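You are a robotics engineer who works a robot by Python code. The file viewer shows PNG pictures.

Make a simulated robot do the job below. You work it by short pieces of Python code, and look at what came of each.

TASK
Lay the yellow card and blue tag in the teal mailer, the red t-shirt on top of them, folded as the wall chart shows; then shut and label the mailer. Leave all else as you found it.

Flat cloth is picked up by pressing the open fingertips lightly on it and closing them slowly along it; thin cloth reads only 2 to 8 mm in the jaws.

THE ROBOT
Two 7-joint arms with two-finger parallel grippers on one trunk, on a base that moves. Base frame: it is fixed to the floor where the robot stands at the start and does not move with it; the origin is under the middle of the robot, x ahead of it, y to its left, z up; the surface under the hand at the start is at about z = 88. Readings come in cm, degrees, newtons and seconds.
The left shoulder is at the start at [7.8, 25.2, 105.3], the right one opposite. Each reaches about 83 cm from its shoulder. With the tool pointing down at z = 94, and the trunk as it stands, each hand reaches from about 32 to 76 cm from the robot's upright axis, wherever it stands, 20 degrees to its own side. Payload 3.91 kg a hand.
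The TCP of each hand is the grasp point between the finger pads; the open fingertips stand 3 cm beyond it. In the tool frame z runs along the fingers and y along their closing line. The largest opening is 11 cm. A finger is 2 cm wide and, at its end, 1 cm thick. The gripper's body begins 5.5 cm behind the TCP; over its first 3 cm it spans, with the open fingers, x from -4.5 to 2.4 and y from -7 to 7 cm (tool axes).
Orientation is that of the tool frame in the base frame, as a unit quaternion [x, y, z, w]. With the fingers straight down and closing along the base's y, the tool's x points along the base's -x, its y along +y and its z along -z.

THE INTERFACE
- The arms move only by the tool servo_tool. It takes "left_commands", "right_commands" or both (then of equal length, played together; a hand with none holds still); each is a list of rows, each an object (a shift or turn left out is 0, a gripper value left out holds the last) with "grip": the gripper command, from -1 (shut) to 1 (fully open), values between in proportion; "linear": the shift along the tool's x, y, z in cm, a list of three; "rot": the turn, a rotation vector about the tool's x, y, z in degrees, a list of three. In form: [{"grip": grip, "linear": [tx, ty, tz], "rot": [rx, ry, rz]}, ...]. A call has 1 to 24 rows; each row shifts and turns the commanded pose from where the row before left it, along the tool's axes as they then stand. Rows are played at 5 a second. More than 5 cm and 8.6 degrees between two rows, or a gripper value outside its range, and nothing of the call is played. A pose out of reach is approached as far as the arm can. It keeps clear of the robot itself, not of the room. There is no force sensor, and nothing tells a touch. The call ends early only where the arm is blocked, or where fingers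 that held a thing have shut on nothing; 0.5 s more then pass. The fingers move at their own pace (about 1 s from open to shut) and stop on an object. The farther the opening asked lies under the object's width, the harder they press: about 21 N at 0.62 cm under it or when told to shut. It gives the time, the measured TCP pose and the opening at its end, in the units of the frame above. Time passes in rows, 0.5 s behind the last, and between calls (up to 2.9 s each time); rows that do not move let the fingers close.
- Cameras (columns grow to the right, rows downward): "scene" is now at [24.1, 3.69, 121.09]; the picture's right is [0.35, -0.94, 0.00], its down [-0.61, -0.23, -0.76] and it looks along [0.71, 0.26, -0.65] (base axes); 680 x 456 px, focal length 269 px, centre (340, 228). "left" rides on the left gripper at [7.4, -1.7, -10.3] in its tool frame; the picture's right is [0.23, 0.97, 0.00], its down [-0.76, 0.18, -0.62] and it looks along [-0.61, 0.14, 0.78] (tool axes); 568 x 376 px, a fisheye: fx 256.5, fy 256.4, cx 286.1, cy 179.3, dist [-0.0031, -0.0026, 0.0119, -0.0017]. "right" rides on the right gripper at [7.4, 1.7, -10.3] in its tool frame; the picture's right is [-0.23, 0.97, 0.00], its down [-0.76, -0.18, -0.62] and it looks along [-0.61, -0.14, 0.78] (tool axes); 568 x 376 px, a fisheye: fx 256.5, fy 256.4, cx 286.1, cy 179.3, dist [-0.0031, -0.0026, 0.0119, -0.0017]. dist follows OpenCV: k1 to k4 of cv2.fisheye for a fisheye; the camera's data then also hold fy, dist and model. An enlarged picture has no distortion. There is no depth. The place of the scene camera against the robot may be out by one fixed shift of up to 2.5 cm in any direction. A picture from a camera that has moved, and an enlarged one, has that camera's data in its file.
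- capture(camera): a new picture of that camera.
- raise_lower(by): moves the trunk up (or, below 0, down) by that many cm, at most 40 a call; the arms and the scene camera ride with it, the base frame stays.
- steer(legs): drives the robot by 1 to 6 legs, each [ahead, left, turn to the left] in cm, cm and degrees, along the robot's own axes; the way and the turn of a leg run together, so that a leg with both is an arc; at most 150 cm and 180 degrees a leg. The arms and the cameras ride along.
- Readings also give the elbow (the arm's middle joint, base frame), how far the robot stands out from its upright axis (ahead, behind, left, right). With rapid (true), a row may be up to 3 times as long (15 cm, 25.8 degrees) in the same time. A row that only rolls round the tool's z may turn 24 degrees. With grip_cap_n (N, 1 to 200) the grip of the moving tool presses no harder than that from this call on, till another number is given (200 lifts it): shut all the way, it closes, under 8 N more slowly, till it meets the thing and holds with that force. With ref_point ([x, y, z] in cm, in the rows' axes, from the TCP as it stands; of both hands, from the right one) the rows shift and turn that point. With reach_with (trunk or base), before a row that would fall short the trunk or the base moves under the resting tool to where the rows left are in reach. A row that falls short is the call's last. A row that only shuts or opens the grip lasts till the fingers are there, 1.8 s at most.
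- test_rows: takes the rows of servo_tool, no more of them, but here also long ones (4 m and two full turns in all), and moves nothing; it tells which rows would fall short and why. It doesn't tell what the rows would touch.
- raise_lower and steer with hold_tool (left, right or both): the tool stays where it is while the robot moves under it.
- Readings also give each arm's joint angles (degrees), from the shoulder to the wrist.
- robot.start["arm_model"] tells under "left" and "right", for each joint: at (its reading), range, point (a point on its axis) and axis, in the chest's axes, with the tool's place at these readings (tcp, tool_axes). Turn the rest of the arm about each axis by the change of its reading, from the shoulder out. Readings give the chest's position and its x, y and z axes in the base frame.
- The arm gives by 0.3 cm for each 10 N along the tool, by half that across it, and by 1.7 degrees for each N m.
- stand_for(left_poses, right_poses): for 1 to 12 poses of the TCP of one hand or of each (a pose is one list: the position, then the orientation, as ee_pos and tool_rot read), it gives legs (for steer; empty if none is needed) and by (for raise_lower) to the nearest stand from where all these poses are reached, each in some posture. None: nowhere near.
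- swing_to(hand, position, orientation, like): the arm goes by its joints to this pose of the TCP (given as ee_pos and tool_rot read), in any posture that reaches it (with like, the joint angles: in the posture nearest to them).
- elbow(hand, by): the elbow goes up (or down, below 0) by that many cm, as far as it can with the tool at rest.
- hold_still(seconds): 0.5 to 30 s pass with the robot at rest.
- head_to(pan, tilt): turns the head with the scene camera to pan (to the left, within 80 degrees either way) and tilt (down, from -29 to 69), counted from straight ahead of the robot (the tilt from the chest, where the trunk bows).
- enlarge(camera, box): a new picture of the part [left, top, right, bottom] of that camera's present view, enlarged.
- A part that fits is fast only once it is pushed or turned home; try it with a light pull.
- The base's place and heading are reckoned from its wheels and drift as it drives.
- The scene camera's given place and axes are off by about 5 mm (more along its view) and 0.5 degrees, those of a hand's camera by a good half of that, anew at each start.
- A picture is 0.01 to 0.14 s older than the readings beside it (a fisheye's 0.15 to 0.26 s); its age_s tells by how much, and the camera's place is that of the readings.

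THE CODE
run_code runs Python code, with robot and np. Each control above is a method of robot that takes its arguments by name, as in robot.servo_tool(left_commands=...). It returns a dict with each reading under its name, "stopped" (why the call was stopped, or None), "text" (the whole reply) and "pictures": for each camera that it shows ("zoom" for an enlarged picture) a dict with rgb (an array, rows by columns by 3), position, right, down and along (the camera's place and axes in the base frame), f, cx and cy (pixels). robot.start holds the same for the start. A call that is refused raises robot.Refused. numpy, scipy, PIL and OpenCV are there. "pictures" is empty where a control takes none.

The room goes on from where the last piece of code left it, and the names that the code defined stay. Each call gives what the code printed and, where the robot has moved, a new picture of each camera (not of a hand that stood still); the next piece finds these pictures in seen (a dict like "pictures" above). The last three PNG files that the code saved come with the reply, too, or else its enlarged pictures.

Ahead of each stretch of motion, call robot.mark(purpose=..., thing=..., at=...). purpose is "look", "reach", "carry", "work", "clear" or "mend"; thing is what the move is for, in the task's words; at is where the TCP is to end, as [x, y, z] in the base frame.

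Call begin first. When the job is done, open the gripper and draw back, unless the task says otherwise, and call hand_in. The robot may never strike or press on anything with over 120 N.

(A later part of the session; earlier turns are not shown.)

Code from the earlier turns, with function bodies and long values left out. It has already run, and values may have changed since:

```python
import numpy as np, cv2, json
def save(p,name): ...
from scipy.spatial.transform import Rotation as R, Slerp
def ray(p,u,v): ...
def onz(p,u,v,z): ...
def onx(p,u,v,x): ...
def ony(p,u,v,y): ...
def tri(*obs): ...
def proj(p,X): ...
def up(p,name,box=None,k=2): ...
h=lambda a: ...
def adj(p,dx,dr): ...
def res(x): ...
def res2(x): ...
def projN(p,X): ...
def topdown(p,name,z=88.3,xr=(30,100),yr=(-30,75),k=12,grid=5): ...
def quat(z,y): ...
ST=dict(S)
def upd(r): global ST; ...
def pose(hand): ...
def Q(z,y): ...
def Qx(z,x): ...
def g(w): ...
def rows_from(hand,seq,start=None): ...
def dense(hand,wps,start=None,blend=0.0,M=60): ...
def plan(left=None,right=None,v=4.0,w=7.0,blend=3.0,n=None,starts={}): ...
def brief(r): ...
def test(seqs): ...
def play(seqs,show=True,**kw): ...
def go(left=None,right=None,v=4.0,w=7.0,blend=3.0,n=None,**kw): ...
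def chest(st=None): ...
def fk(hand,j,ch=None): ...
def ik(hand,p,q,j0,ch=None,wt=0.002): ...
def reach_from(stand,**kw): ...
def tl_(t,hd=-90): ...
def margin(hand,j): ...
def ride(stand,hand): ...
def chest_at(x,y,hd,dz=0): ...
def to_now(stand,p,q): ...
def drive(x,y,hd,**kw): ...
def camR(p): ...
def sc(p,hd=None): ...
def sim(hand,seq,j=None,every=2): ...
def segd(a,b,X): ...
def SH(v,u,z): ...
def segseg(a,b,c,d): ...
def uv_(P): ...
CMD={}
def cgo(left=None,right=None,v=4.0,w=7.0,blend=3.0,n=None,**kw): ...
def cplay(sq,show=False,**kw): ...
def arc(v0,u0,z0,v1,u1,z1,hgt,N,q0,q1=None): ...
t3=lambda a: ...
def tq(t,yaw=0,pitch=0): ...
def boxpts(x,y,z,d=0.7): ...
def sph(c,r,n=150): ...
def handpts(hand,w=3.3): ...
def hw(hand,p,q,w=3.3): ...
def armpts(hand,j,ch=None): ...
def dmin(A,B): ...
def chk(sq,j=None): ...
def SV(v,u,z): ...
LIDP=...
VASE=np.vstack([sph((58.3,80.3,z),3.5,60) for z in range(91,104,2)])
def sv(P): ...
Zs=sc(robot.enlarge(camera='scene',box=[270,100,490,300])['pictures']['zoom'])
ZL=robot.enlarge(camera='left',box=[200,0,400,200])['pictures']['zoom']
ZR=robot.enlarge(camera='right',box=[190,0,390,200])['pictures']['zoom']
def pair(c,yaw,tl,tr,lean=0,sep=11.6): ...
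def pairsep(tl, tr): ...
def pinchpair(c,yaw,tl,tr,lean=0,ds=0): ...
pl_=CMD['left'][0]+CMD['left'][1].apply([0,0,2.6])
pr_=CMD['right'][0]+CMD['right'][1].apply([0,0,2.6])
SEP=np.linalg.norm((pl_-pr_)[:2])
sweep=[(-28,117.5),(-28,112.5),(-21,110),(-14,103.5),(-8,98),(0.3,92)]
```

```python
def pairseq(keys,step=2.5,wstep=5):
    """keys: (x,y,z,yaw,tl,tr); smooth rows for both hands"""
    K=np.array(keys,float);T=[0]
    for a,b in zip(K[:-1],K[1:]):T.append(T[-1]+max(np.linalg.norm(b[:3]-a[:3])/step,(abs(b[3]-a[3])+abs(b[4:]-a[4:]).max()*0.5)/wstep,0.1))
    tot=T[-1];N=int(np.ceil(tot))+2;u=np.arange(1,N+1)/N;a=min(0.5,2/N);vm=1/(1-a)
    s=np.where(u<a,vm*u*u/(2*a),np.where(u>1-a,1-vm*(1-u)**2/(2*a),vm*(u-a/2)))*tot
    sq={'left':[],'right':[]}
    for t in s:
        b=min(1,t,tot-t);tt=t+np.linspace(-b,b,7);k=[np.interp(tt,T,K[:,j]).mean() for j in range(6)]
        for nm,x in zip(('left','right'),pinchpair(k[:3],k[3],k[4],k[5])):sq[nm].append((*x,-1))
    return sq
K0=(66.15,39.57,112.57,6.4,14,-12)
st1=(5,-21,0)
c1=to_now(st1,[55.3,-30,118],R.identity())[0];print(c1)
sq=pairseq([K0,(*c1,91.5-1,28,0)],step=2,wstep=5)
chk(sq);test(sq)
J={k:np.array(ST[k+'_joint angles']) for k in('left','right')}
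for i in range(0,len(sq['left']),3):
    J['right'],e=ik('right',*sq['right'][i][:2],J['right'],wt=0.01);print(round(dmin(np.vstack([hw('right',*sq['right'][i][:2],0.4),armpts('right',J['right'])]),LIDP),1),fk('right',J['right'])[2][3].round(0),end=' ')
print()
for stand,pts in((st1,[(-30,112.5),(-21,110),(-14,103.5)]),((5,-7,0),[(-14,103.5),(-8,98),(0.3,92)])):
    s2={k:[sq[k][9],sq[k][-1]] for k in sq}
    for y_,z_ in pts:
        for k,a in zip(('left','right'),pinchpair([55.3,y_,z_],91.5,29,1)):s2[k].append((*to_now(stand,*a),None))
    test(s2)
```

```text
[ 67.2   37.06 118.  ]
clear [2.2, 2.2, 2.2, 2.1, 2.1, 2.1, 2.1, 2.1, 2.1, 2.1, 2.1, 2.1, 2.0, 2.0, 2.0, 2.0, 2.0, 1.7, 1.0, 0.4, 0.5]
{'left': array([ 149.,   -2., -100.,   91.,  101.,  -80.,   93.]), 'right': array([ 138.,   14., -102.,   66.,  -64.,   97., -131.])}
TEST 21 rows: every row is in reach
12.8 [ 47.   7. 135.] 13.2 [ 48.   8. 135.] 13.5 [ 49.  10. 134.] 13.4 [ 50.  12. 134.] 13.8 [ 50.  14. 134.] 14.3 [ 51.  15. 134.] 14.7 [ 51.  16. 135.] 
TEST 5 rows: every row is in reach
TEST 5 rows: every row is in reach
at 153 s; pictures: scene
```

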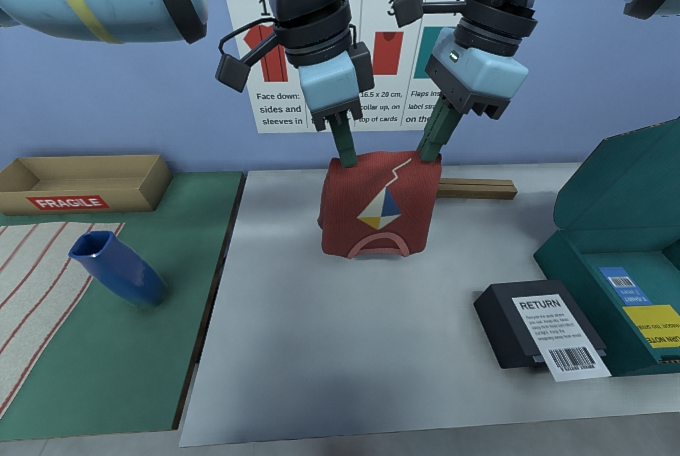

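```python
sq=pairseq([K0,(*c1,90.5,31,0)],step=2,wstep=5)
A=pinchpair(c1,90.5,31,0)
print(dmin(hw('left',*A[0],0.4),hw('right',*A[1],0.4)));chk(sq);test(sq)
r=cplay(sq,show=True)
```

```text
2.5138391289171773
clear [2.2, 2.2, 2.2, 2.3, 2.3, 2.3, 2.3, 2.4, 2.4, 2.4, 2.4, 2.4, 2.5, 2.5, 2.5, 2.5, 2.5, 2.1, 1.3, 0.7, 0.6]
{'left': array([ 149.,   -2., -100.,   93.,   98.,  -80.,   96.]), 'right': array([ 138.,   14., -102.,   66.,  -64.,   97., -131.])}
TEST 21 rows: every row is in reach
 left at [ 60.55  37.04 119.97] err [-0.05  0.03 -0.06] 0.1 w 0.34 | right at [ 72.51  36.96 120.93] err [ 0.06 -0.15  0.13] 0.2 w 0.24 |
t 157.6 stopped None
  left [60.55, 37.04, 119.97] [-0.004, 0.963, 0.001, 0.268] w 0.34 elb [48.1, 67.4, 140.4] j [149.2, -2.4, -99.9, 93.5, 97.8, -80.2, 95.7]
  right [72.51, 36.96, 120.93] [-0.003, 1.0, -0.001, 0.001] w 0.24 elb [50.79, 15.8, 134.28] j [136.8, 14.6, -99.9, 65.7, -65.2, 98.2, -130.7]
  base [17.06, 46.94, -1.0] chest [19.89, 47.06, 120.46]
at 158 s; pictures: scene, right, left
```

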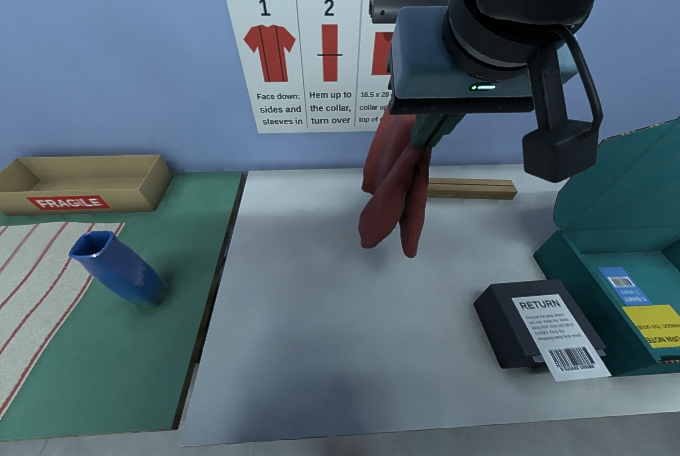

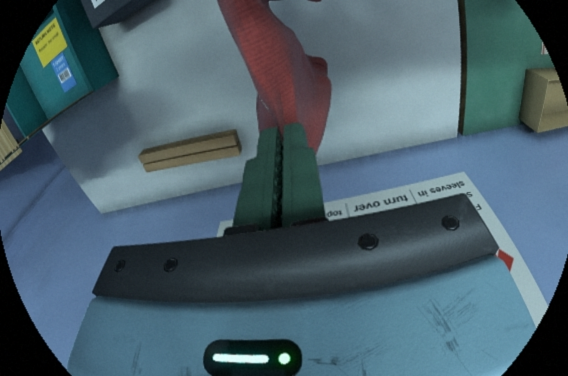

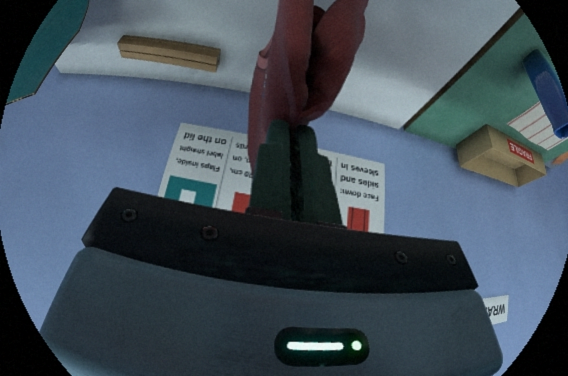

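```python
def drive2(pts,**kw):
    bx,by,bh=ST['robot x, y, heading'];legs=[]
    for x,y,hd in pts:
        th=hd-bh;D=R.from_euler('z',-bh-th/2,degrees=True).apply([x-bx,y-by,0])
        k=np.radians(th/2)/np.sin(np.radians(th/2)) if abs(th)>1e-6 else 1
        legs.append([float(D[0]*k),float(D[1]*k),float(th)]);bx,by,bh=x,y,hd
    r=upd(robot.steer(legs=legs,**kw));CMD.clear();brief(r);return r
r=drive2([(2.5,35,0),(2.5,-21,0)])
r=upd(robot.head_to(pan=5,tilt=45))
Pb=robot.capture(camera='scene')['pictures']['scene'];Lb=robot.capture(camera='left')['pictures']['left'];Rb=robot.capture(camera='right')['pictures']['right']
up(Pb,'a.png');up(Lb,'b.png');up(Rb,'c.png')
```

```text
t 164.7 stopped None
  left [47.95, -27.28, 120.01] [-0.026, 0.963, 0.008, 0.268] w 0.34 elb [33.99, 2.6, 140.39] j [149.2, -2.4, -99.8, 93.4, 97.9, -80.2, 95.6]
  right [59.84, -26.77, 120.87] [-0.026, 1.0, -0.001, 0.0] w 0.24 elb [39.2, -48.89, 134.19] j [136.8, 14.6, -100.0, 65.7, -65.2, 98.2, -130.7]
  base [4.15, -18.94, 1.9] chest [6.81, -19.21, 120.49]
at 167 s; pictures: scene, right, left, a.png, b.png, c.png
```

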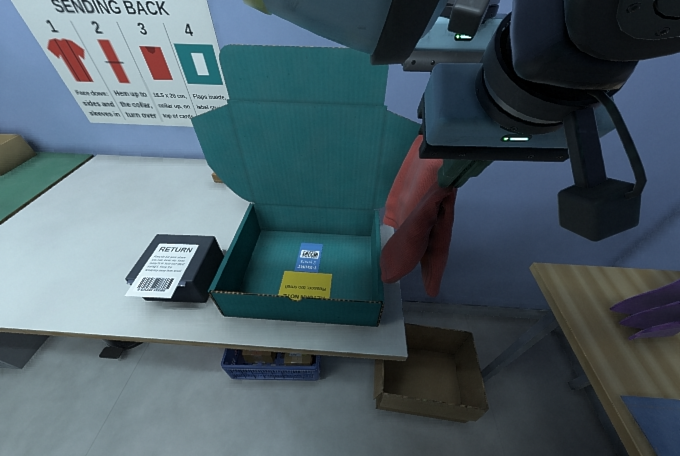

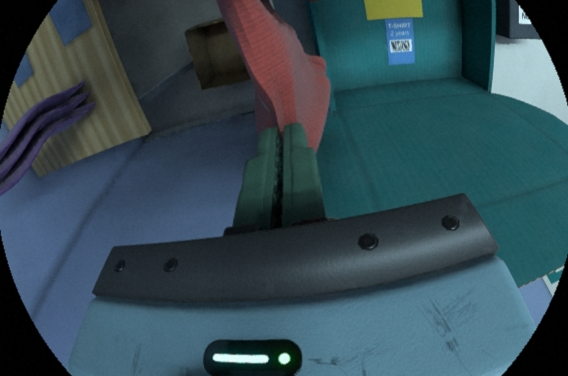

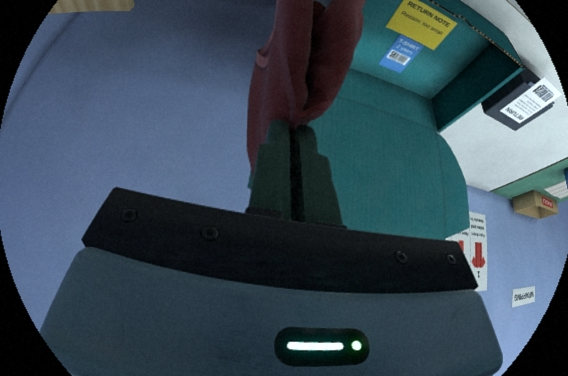

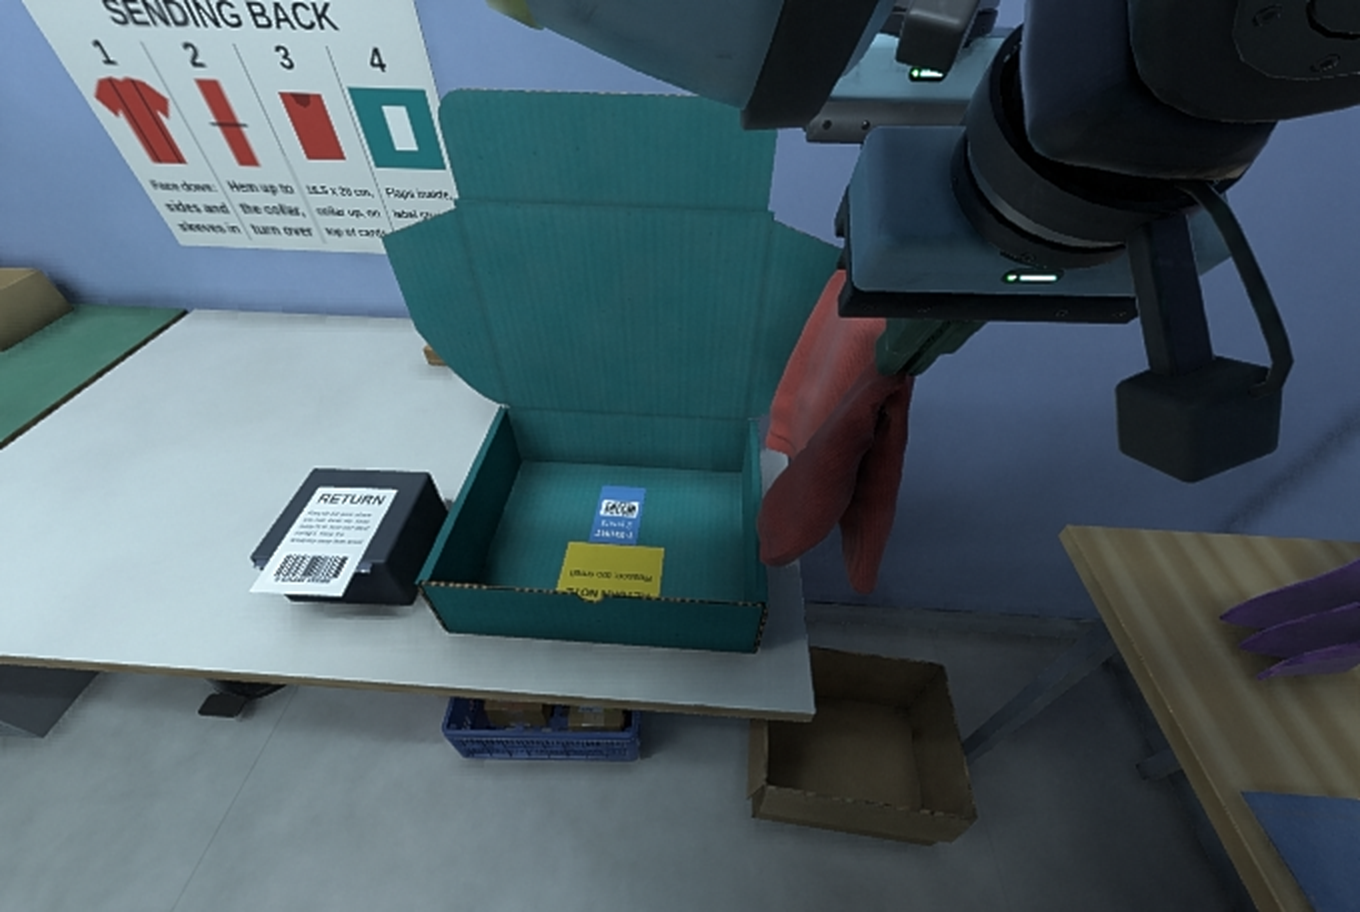

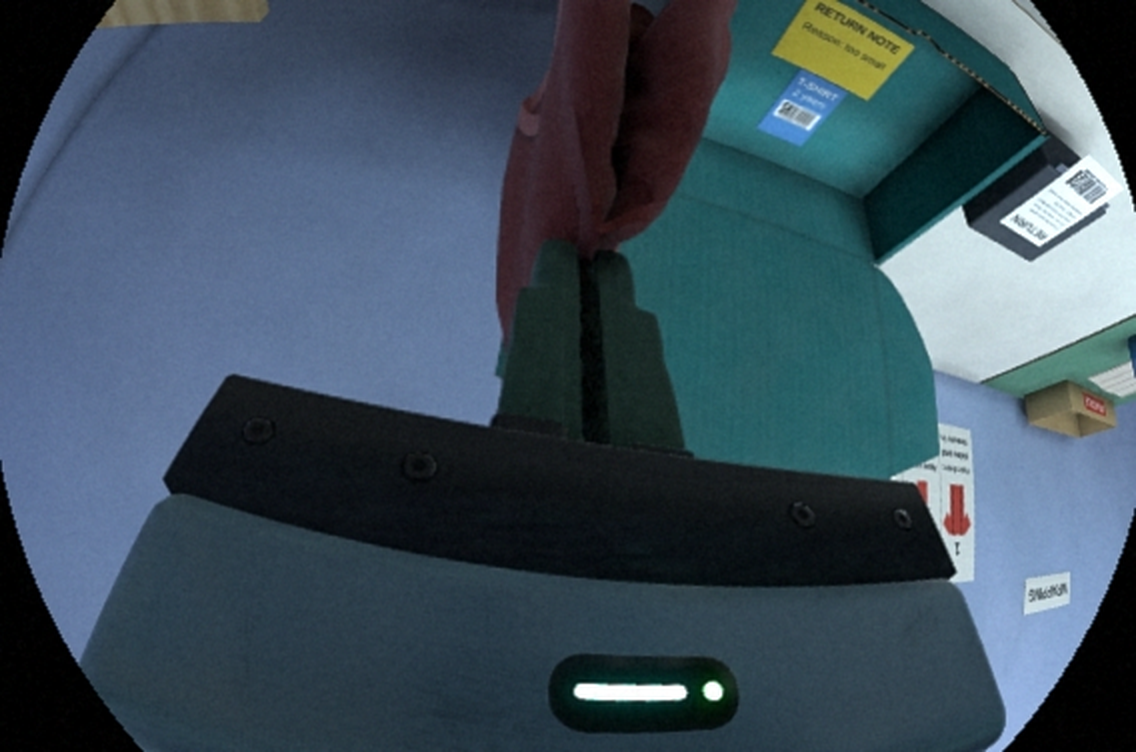

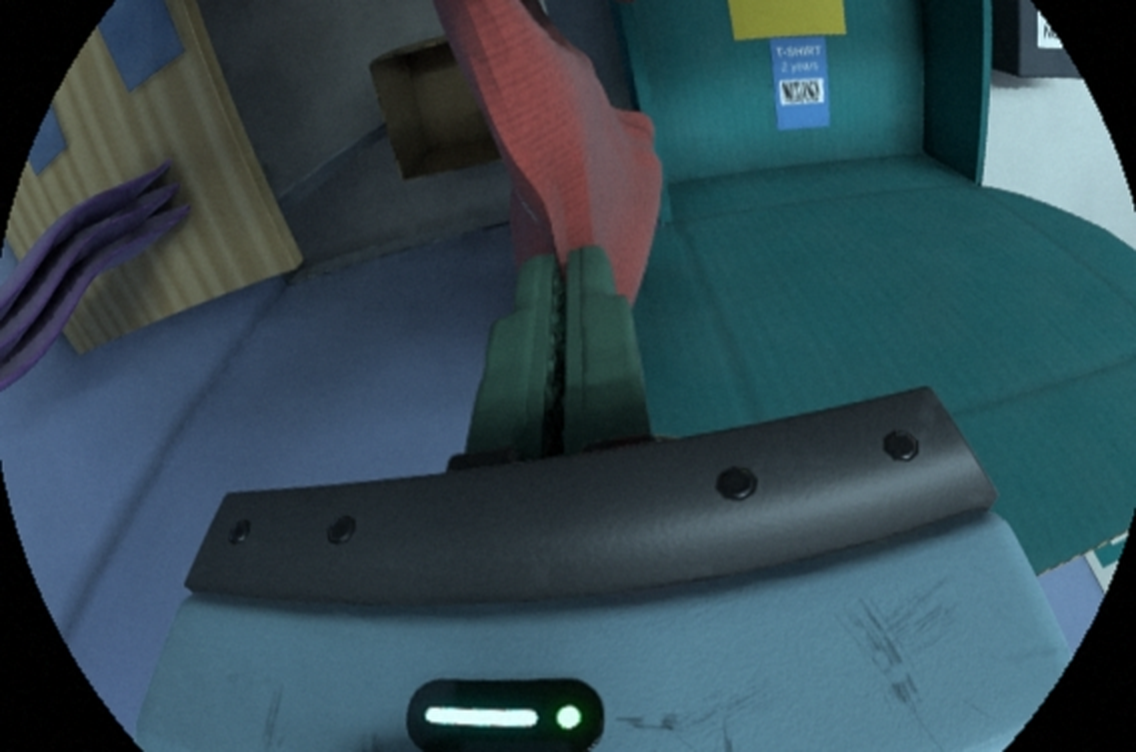

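```python
pb=sc(Pb)
print('top FL,FR,BL,BR',[onz(pb,*h(x),96.5) for x in[(418,581),(767,604),(503,405),(757,418)]])
print('bottom FL,FR',[onz(pb,*h(x),88.2) for x in[(446,631),(758,651)]],'inner back',[onz(pb,*h(x),88.5) for x in[(522,461),(741,472)]])
print('R cam inner back',[onz(Rb,*h(x),88.7) for x in[(925,153),(668,184)]],'hinge L',onz(Rb,*h((980,184)),96.7))
print('L cam',onz(Lb,*h((862,197)),88.3),onz(Lb,*h((1046,134)),96.4),onz(Lb,*h((877,264)),96.4))
print('tri hingeL',tri((pb,*h((503,405))),(Rb,*h((980,184))),(Lb,*h((877,264)))),'inner BL',tri((pb,*h((522,461))),(Rb,*h((925,153))),(Lb,*h((862,197)))))
print('cards',[onz(Rb,*h(x),88.8) for x in[(734,40),(846,33),(779,130),(830,126)]])
print('hem corner',tri((pb,*h((765,445))),(Rb,*h((652,120)))))
print('pinches',[pose(k)[0]+pose(k)[1].apply([0,0,2.6]) for k in('left','right')])
```

```text
top FL,FR,BL,BR [array([44.56,  6.17, 96.5 ]), array([ 45.76, -22.3 ,  96.5 ]), array([67.36,  7.02, 96.5 ]), array([ 68.61, -21.33,  96.5 ])]
bottom FL,FR [array([44.46,  6.27, 88.2 ]), array([ 45.83, -22.53,  88.2 ])] inner back [array([66.56,  6.17, 88.5 ]), array([ 67.91, -20.32,  88.5 ])]
R cam inner back [array([66.85,  6.41, 88.7 ]), array([ 68.17, -19.8 ,  88.7 ])] hinge L [66.91  7.09 96.7 ]
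L cam [66.73  6.21 88.3 ] [44.78  6.27 96.4 ] [67.3   7.04 96.4 ]
tri hingeL (array([66.89,  6.75, 96.85]), [0.04, 0.17, 0.19]) inner BL (array([66.95,  6.51, 88.16]), [0.14, 0.25, 0.11])
cards [array([ 56.08, -13.  ,  88.8 ]), array([55.57, -2.83, 88.8 ]), array([64.15, -9.53, 88.8 ]), array([64.  , -4.56, 88.8 ])]
hem corner (array([ 59.45, -21.76, 101.  ]), [0.14, 0.14])
pinches [array([ 49.28, -27.08, 117.79]), array([ 59.82, -26.63, 118.29])]
at 167 s; pictures: none, as the robot has not moved
```

```python
bx_=lambda y:56.0-0.044*(y+7.6)
pc=(pose('left')[0]+pose('left')[1].apply([0,0,2.6])+pose('right')[0]+pose('right')[1].apply([0,0,2.6]))/2
sq=pairseq([(*pc,93,31,0),(bx_(-29),-29,116,92.5,31,0),(bx_(-29),-29,111,92.5,31,0),(bx_(-20),-20,108,92.5,31,0),(bx_(-13),-13,102.5,92.5,31,1)],step=1.6)
test(sq)
J=np.array(ST['right_joint angles']);LID2=R.from_euler('z',1,degrees=True).apply(LIDP-[67,-9,0])+[67.9,-7.4,0]
for s_ in sq['right'][::4]:
    J,e=ik('right',*s_[:2],J,wt=0.01);print(round(dmin(np.vstack([hw('right',*s_[:2],0.4),armpts('right',J)]),LID2),1),end=' ')
r=cplay(sq,show=True)
Zs=sc(robot.enlarge(camera='scene',box=[220,150,460,340])['pictures']['zoom'])
```

```text
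TEST 20 rows: every row is in reach
3.5 1.9 1.4 1.3 0.7  left at [ 49.68 -13.35 104.53] err [ 0.03 -0.06  0.  ] 0.1 w 0.34 | right at [ 61.42 -12.84 105.33] err [-0.03 -0.07  0.03] 0.4 w 0.24 |
t 171.4 stopped None
  left [49.68, -13.35, 104.53] [-0.021, 0.964, 0.006, 0.266] w 0.34 elb [36.8, 13.51, 134.9] j [140.0, 15.7, -118.2, 119.1, 74.6, -66.2, 107.5]
  right [61.42, -12.84, 105.33] [-0.024, 1.0, -0.002, 0.009] w 0.24 elb [41.5, -36.6, 125.49] j [121.4, -6.6, -104.1, 49.6, -72.2, 85.4, -126.9]
  base [4.15, -18.91, 1.9] chest [6.81, -19.1, 120.42]
at 172 s; pictures: scene, right, left, 372_zoom.png
```

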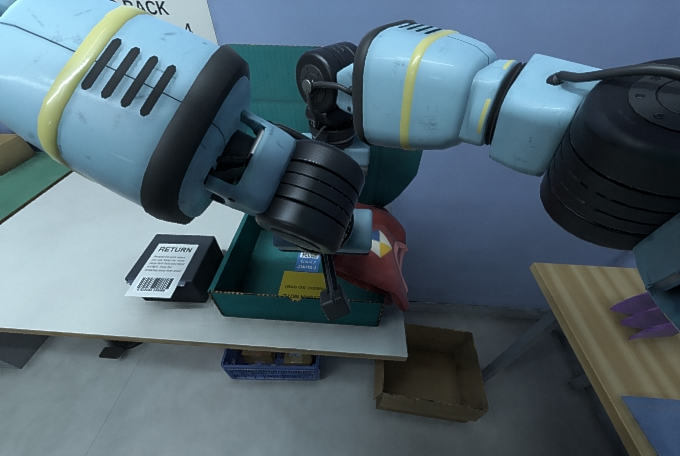

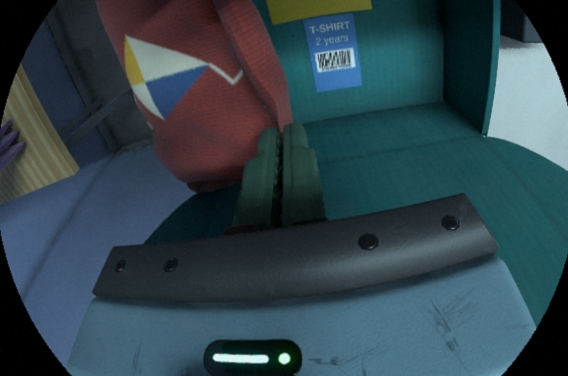

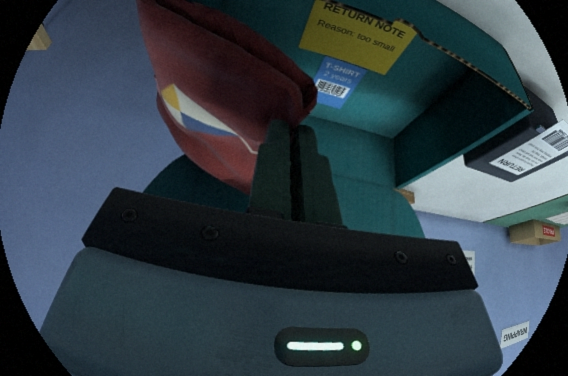

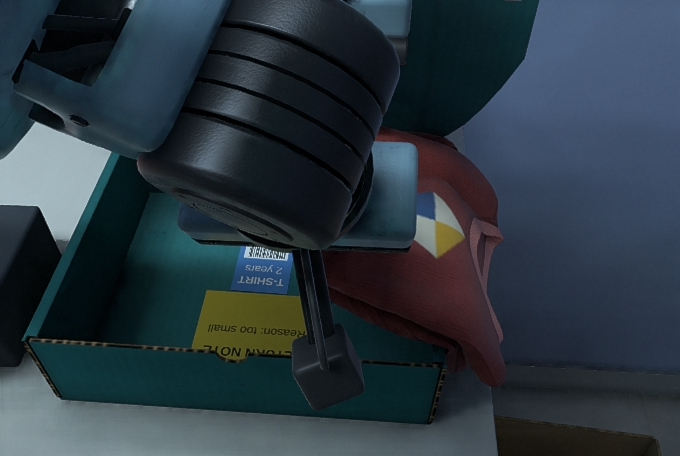

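```python
Rb=seen['right'];Lb=seen['left']
print('near edge',onz(Zs,445,343,97.5),onz(Zs,500,385,94),'far edge',onz(Zs,445,140,97.5),onz(Rb,190,186,97.5),onz(Lb,140,0,97.5),onz(Lb,200,15,98.5))
print('box FR',onz(Zs,447,366,96.5),'FL',onz(Zs,24,338,96.5))
r=drive2([(5,-6.5,1)],hold_tool='both')
```

```text
near edge [ 46.76 -22.25  97.5 ] [ 46.1  -26.47  94.  ] far edge [ 67.67 -22.39  97.5 ] [ 67.53 -23.38  97.5 ] [ 46.48 -23.68  97.5 ] [ 46.49 -19.56  98.5 ]
box FR [ 45.66 -22.5   96.5 ] FL [44.46  6.14 96.5 ]
t 175.2 stopped None
  left [49.66, -13.62, 104.45] [-0.018, 0.963, 0.005, 0.268] w 0.34 elb [39.21, 13.98, 133.8] j [137.1, -3.2, -112.5, 103.4, 80.7, -70.0, 110.2]
  right [61.47, -13.1, 105.26] [-0.02, 1.0, -0.001, 0.01] w 0.24 elb [42.11, -37.19, 127.4] j [124.9, 14.3, -106.4, 73.9, -73.4, 81.8, -125.1]
  base [5.15, -6.96, 0.7] chest [7.69, -7.12, 120.4]
at 175 s; pictures: scene
```

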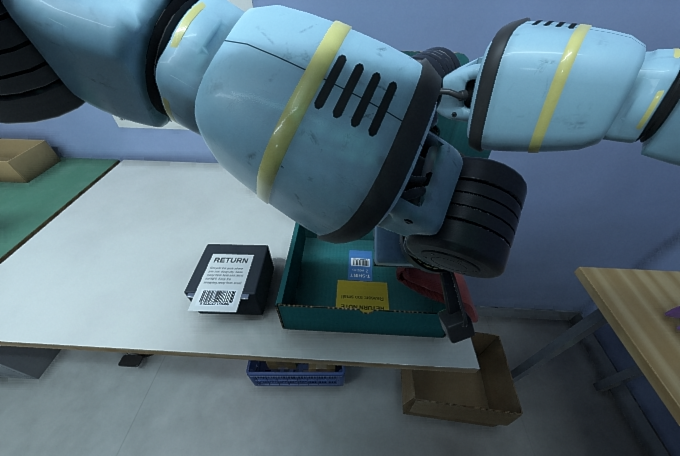

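```python
Lb=robot.capture(camera='left')['pictures']['left'];Rb=robot.capture(camera='right')['pictures']['right']
ZL=robot.enlarge(camera='left',box=[120,0,340,220])['pictures']['zoom'];ZR=robot.enlarge(camera='right',box=[80,0,310,230])['pictures']['zoom']
Zs2=sc(robot.enlarge(camera='scene',box=[380,240,500,340])['pictures']['zoom'])
```

```text
at 175 s; pictures: 378_zoom.png, 379_zoom.png, 380_zoom.png
```

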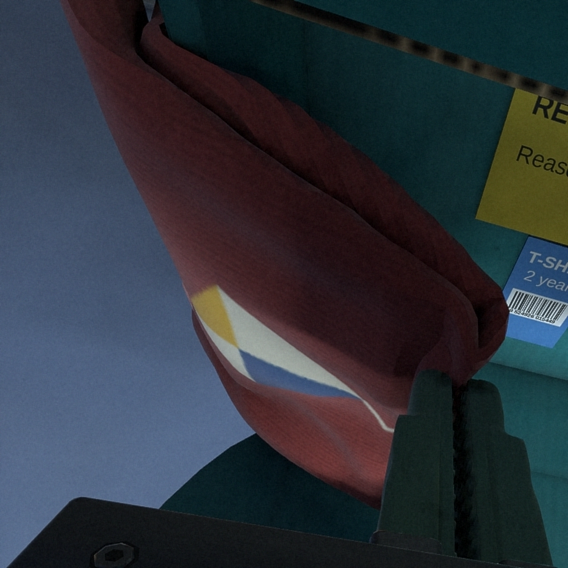

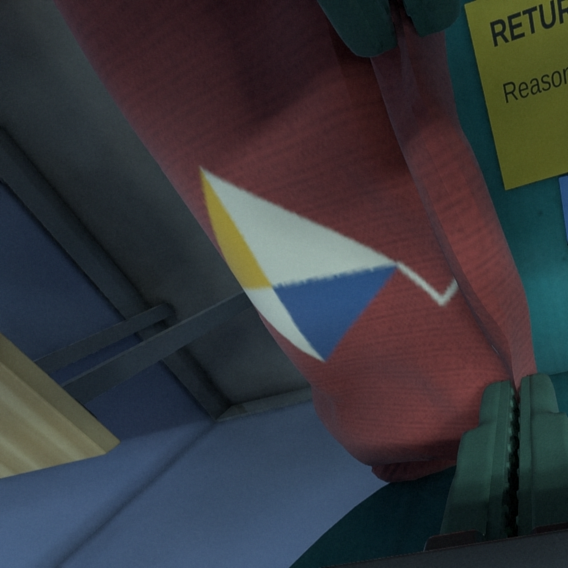

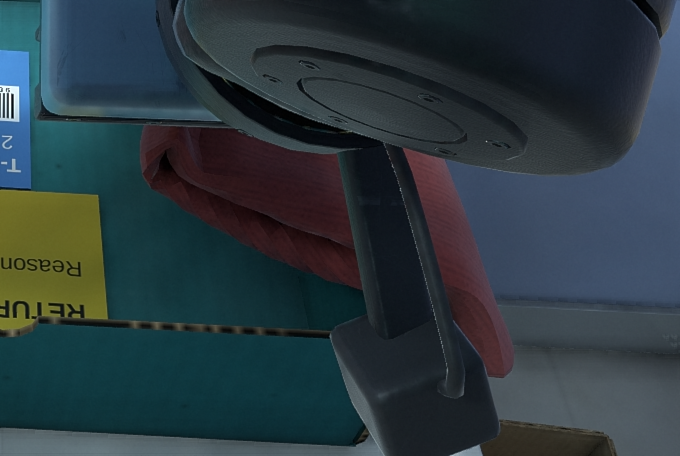

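```python
print('kite c',tri((ZL,240,349),(ZR,273,287)),'near tip',tri((ZL,219,285),(ZR,201,166)),'far tip',tri((ZL,255,383),(ZR,326,361)),'bottom',tri((ZL,365,400),(ZR,399,263)))
for z in(97,98,99,100):print(z,'near top half',onz(ZL,140,50,z),onz(ZL,300,180,z+1.5),'near low',onz(ZL,150,25,z-1),'far',onz(ZR,370,465,z),onz(ZR,440,470,z),'far low',onz(ZR,395,480,z-1))
print('near nose',tri((ZL,500,320),(Zs2,142,165)))
print('near shoulder',tri((Zs,500,385),(Zs2,510,372)),onz(Zs2,505,375,93),onz(Zs,500,385,93))
```

```text
kite c (array([ 56.54, -21.97,  98.64]), [0.32, 0.32]) near tip (array([ 52.6 , -21.98,  98.75]), [0.32, 0.32]) far tip (array([ 60.06, -21.9 ,  98.15]), [0.23, 0.23]) bottom (array([ 56.49, -16.45,  99.67]), [0.23, 0.23])
97 near top half [ 46.8  -22.74  97.  ] [ 47.7  -18.74  98.5 ] near low [ 46.82 -22.84  96.  ] far [ 67.33 -23.71  97.  ] [ 68.54 -19.64  97.  ] far low [ 69.61 -23.31  96.  ]
98 near top half [ 46.12 -22.18  98.  ] [ 46.84 -18.46  99.5 ] near low [ 46.19 -22.32  97.  ] far [ 66.59 -23.04  98.  ] [ 67.74 -19.2   98.  ] far low [ 68.8 -22.7  97. ]
99 near top half [ 45.43 -21.62  99.  ] [ 45.99 -18.19 100.5 ] near low [ 45.55 -21.79  98.  ] far [ 65.86 -22.38  99.  ] [ 66.94 -18.76  99.  ] far low [ 67.98 -22.09  98.  ]
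100 near top half [ 44.75 -21.06 100.  ] [ 45.13 -17.92 101.5 ] near low [ 44.92 -21.27  99.  ] far [ 65.12 -21.72 100.  ] [ 66.13 -18.32 100.  ] far low [ 67.16 -21.48  99.  ]
near nose (array([ 49.43, -12.57,  99.72]), [0.01, 0.01])
near shoulder (array([ 46.57, -26.66,  93.11]), [0.03, 0.03]) [ 46.46 -26.5   93.  ] [ 46.67 -26.69  93.  ]
at 175 s; pictures: none, as the robot has not moved
```

```python
robot.mark(purpose='mend',thing='red t-shirt, back to the bench to refold',at=[58.5,45,92.5])
def pcen(): return sum(pose(k)[0]+pose(k)[1].apply([0,0,2.6]) for k in('left','right'))/2
sq=pairseq([(*pcen(),92,31,1),(55.8,-17,111,92,31,0),(54.5,-16,118.5,91,31,0)],step=2)
test(sq);r=cplay(sq,show=True)
if r['right_grip_width']>0.15:
    r=drive2([(3,40,0),(12.5,50,0)])
```

```text
TEST 11 rows: every row is in reach
 left at [ 47.91 -16.07 120.56] err [0.01 0.05 0.03] 0.3 w 0.34 | right at [ 59.8  -15.88 121.31] err [0.04 0.03 0.01] 0.2 w 0.24 |
t 178.0 stopped None
  left [47.91, -16.07, 120.56] [-0.011, 0.963, 0.003, 0.267] w 0.34 elb [35.29, 14.3, 140.19] j [148.9, -2.3, -97.6, 93.8, 97.4, -81.8, 95.4]
  right [59.8, -15.88, 121.31] [-0.01, 1.0, 0.0, 0.001] w 0.24 elb [39.29, -38.29, 134.6] j [137.9, 16.3, -99.8, 68.6, -64.6, 98.2, -128.6]
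  base [5.15, -6.95, 0.7] chest [7.73, -7.06, 120.36]
t 184.3 stopped None
  left [55.52, 40.79, 120.5] [-0.013, 0.964, 0.004, 0.267] w 0.34 elb [42.59, 71.01, 140.2] j [148.9, -2.3, -97.7, 93.8, 97.4, -81.8, 95.4]
  right [67.36, 41.04, 121.26] [-0.014, 1.0, 0.0, 0.001] w 0.24 elb [46.91, 18.41, 134.57] j [137.9, 16.3, -99.8, 68.6, -64.6, 98.2, -128.5]
  base [12.45, 49.13, 1.3] chest [15.26, 49.56, 120.38]
at 185 s; pictures: scene, right, left
```

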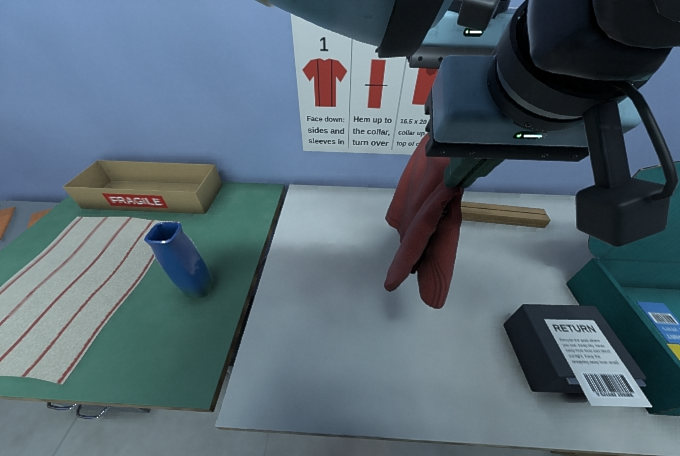

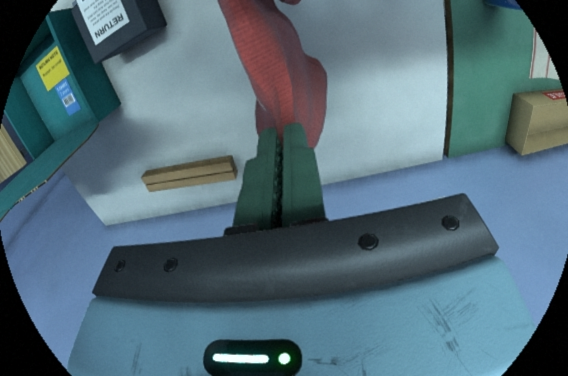

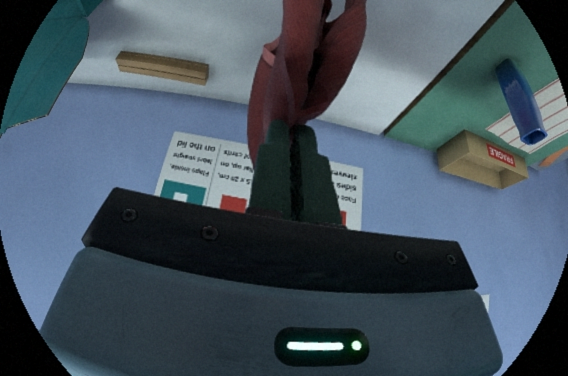

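```python
pb=sc(seen['scene']);print('table FL',onz(pb,217,427,88.2),onz(pb,600,447,88.2),'rack',onz(pb,548,228,88.2))
def pairseq(keys,step=2.5,wstep=5,grip=-1):
    """keys: (x,y,z,yaw,tl,tr[,lean[,ds]])"""
    K=np.array([list(k)+[0]*(8-len(k)) for k in keys],float);T=[0]
    for a,b in zip(K[:-1],K[1:]):T.append(T[-1]+max(np.linalg.norm(b[:3]-a[:3])/step,np.linalg.norm([b[3]-a[3],abs(b[4:6]-a[4:6]).max(),b[6]-a[6]])/wstep,0.1))
    tot=T[-1];N=int(np.ceil(tot))+2;u=np.arange(1,N+1)/N;a=min(0.5,2/N);vm=1/(1-a)
    s=np.where(u<a,vm*u*u/(2*a),np.where(u>1-a,1-vm*(1-u)**2/(2*a),vm*(u-a/2)))*tot
    sq={'left':[],'right':[]}
    for t in s:
        b=min(1,t,tot-t);tt=t+np.linspace(-b,b,7);k=[np.interp(tt,T,K[:,j]).mean() for j in range(8)]
        for nm,x in zip(('left','right'),pinchpair(k[:3],k[3],k[4],k[5],k[6],k[7])):sq[nm].append((*x,grip))
    return sq
sq=pairseq([(*pcen(),91.5,31,0,0),(70,44,116,35,19,-8,12),(82,45,111,2,14,-12,27),(82,45,107,2,14,-12,27),(75,44.75,104.5,2,14,-12,27),(58.5,44.2,91.3,2,14,-12,27)],step=2.5,wstep=6)
chk(sq);test(sq)
J={k:np.array(ST[k+'_joint angles']) for k in('left','right')}
for i in range(0,len(sq['left']),3):
    for k in J:J[k],e=ik(k,*sq[k][i][:2],J[k],wt=0.01)
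    print(round(dmin(armpts('right',J['right']),LIDP),1),round(dmin(armpts('left',J['left']),VASE),1),end=' | ')
```

```text
table FL [36.72 68.42 88.2 ] [39.92 15.62 88.2 ] rack [84.18  3.47 88.2 ]
clear [1.2, 1.9, 2.3, 2.4, 2.4, 2.4, 2.4, 2.3, 2.3, 2.3, 2.2, 2.2, 2.2, 2.2, 2.2, 2.2, 2.2, 2.2, 2.2, 2.2, 2.2, 2.2, 2.2, 2.2, 2.2, 2.2, 2.2, 2.2, 2.2, 2.2, 2.2]
{'left': array([ 113.,   18., -111.,  115.,   52.,  -63.,   18.]), 'right': array([ 125.,   36., -125.,  126., -130.,   52.,   13.])}
TEST 31 rows: every row is in reach
18.8 30.7 | 18.3 27.9 | 17.5 25.2 | 16.8 22.9 | 15.7 20.2 | 14.1 17.0 | 11.8 14.2 | 11.5 14.4 | 11.5 12.1 | 12.5 10.2 | 13.9 9.2 |
at 186 s; pictures: scene
```

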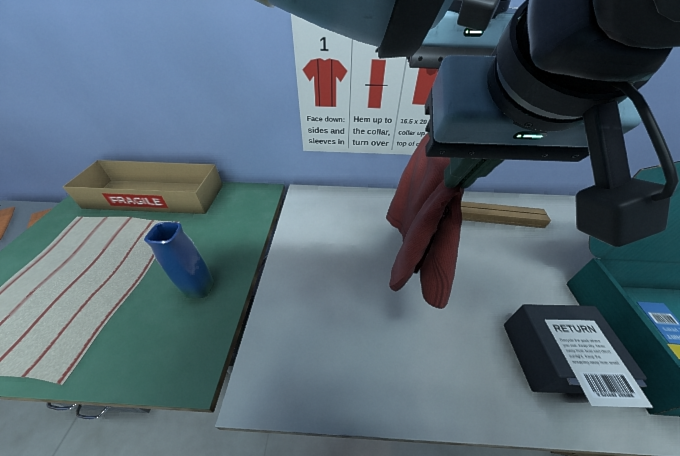

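```python
sq=pairseq([(*pcen(),91.5,31,0,0),(70,44,116,35,19,-8,12),(82.5,45.4,111,3.5,14,-12,27),(82.5,45.4,107,3.5,14,-12,27),(75.5,45,104.5,3.5,14,-12,27),(59.5,44,91.3,3.5,14,-12,27)],step=2.5,wstep=6)
test(sq);r=cplay(sq,show=True)
Pb=robot.capture(camera='scene')['pictures']['scene'];Lb=robot.capture(camera='left')['pictures']['left'];Rb=robot.capture(camera='right')['pictures']['right']
topdown(Rb,'b.png',z=89.5,xr=(55,85),yr=(28,60),k=28)
topdown(Lb,'c.png',z=89.0,xr=(55,85),yr=(28,60),k=28)
```

```text
TEST 31 rows: every row is in reach
 left at [57.94 49.75 93.31] err [-0.06 -0.06 -0.04] 0.3 w 0.32 | right at [58.65 38.16 93.74] err [-0.05  0.02 -0.03] 0.1 w 0.24 |
t 193.6 stopped None
  left [57.94, 49.75, 93.31] [0.681, 0.683, 0.087, 0.247] w 0.32 elb [49.0, 82.62, 121.01] j [114.2, 17.2, -112.5, 113.6, 52.6, -61.6, 19.3]
  right [58.65, 38.16, 93.74] [0.645, 0.721, 0.239, 0.086] w 0.24 elb [45.6, 6.9, 124.7] j [123.6, 37.1, -124.2, 124.0, -127.9, 50.7, 8.1]
  base [12.46, 49.15, 1.2] chest [15.19, 49.51, 120.41]
at 194 s; pictures: scene, right, left, b.png, c.png
```

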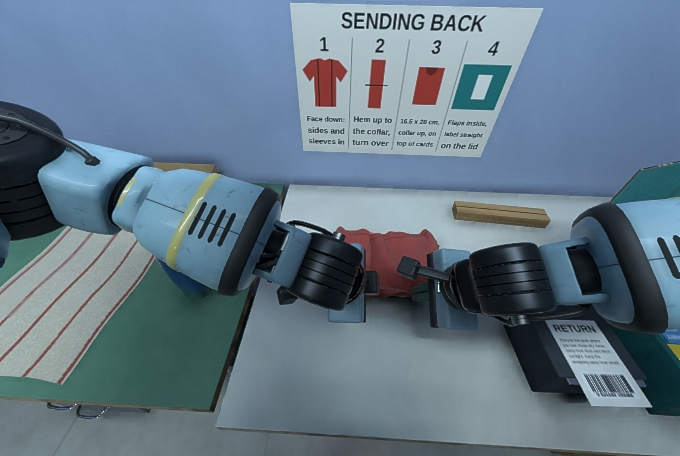

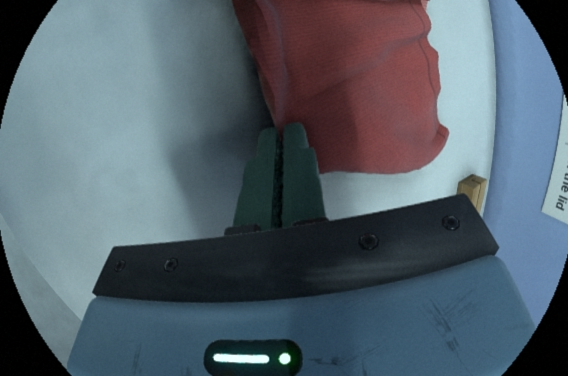

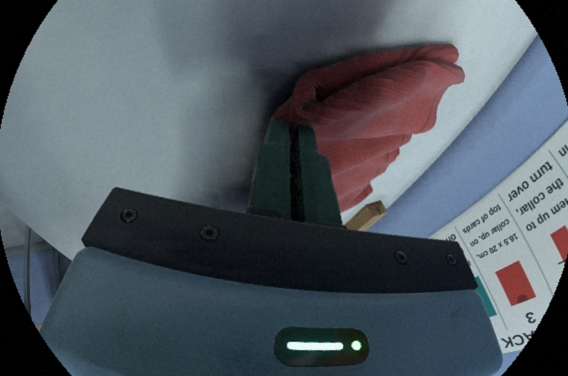

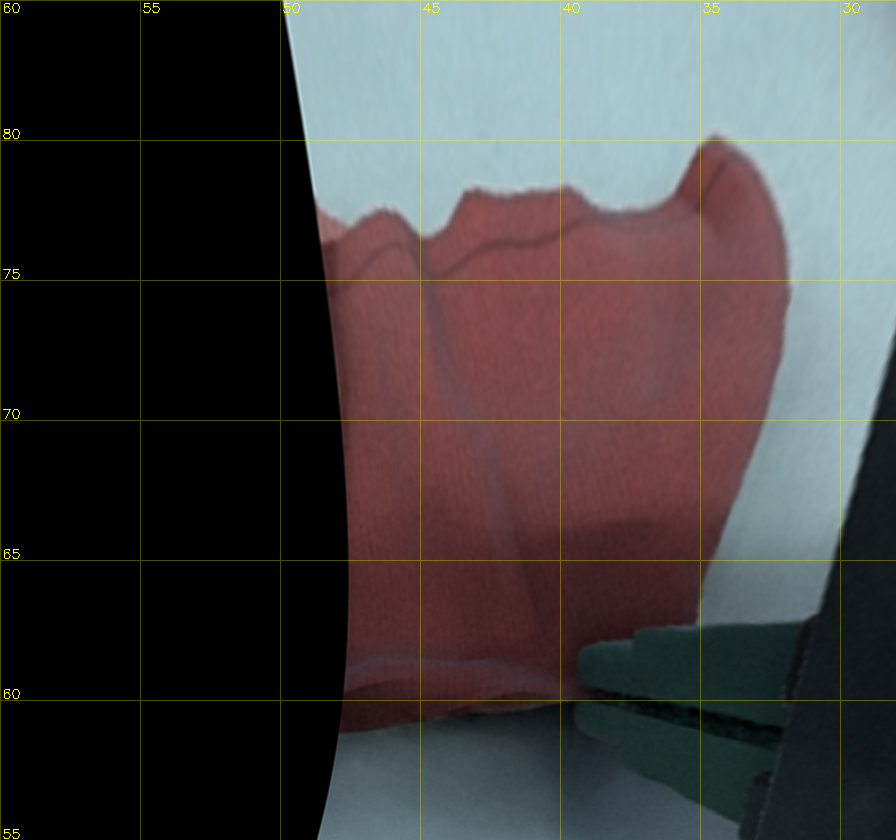

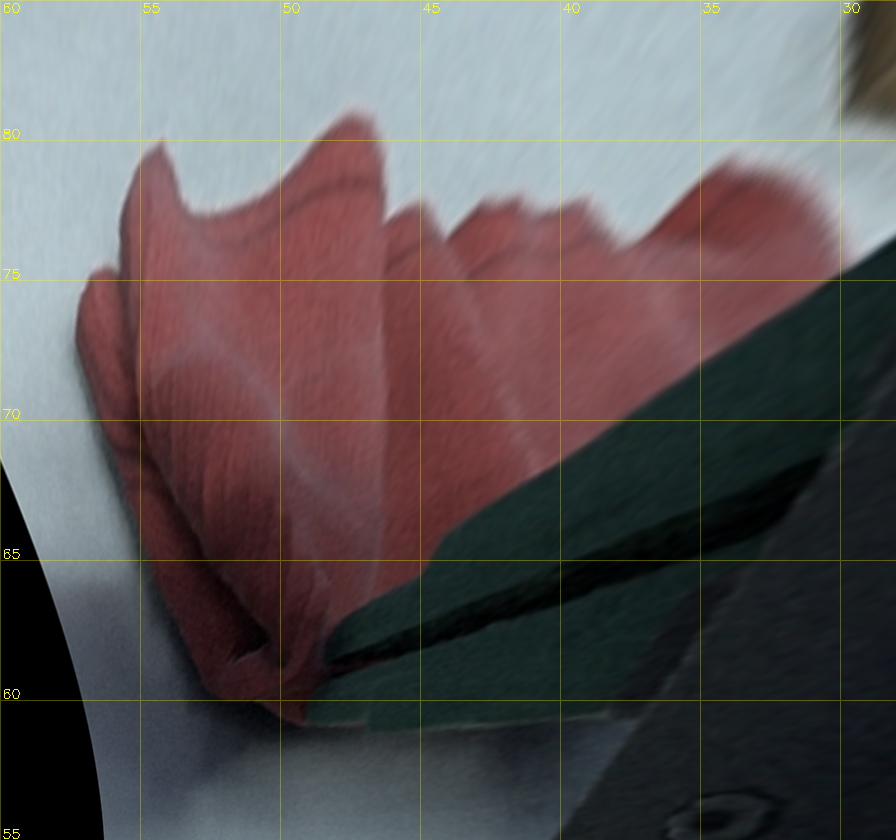

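```python
robot.mark(purpose='mend',thing='red t-shirt, hem corners to unfold',at=[76,34,92.5])
r=cgo(left=[(None,None,g(2.6))],right=[(None,None,g(2.6))],n=2)
pL,pR=CMD['left'][0].copy(),CMD['right'][0].copy()
r=cgo(left=[(pL+[-1.5,0.5,4],None),([68,55,100],tq(10,3.5,10),g(3.6))],right=[(pR+[-1.5,-0.5,4],None),([69,33,100.4],tq(-10,3.5,10),g(3.6))],v=3.5,blend=2)
Pb=robot.capture(camera='scene')['pictures']['scene'];Lb=robot.capture(camera='left')['pictures']['left'];Rb=robot.capture(camera='right')['pictures']['right']
Zs=sc(robot.enlarge(camera='scene',box=[315,200,465,320])['pictures']['zoom']);save(Zs,'a.png')
topdown(Rb,'b.png',z=89.7,xr=(55,85),yr=(28,60),k=28)
topdown(Lb,'c.png',z=89.3,xr=(55,85),yr=(28,60),k=28)
```

```text
left at [57.94 49.76 93.3 ] err [-0.06 -0.05 -0.05] 0.2 w 2.58 | right at [58.64 38.17 93.74] err [-0.06  0.03 -0.03] 0.2 w 2.64 |
 left at [67.91 54.97 99.99] err [-0.09 -0.03 -0.01] 0.2 w 3.49 | right at [ 68.92  33.13 100.42] err [-0.08  0.13  0.02] 0.3 w 3.49 |
at 197 s; pictures: scene, right, left, a.png, b.png, c.png
```

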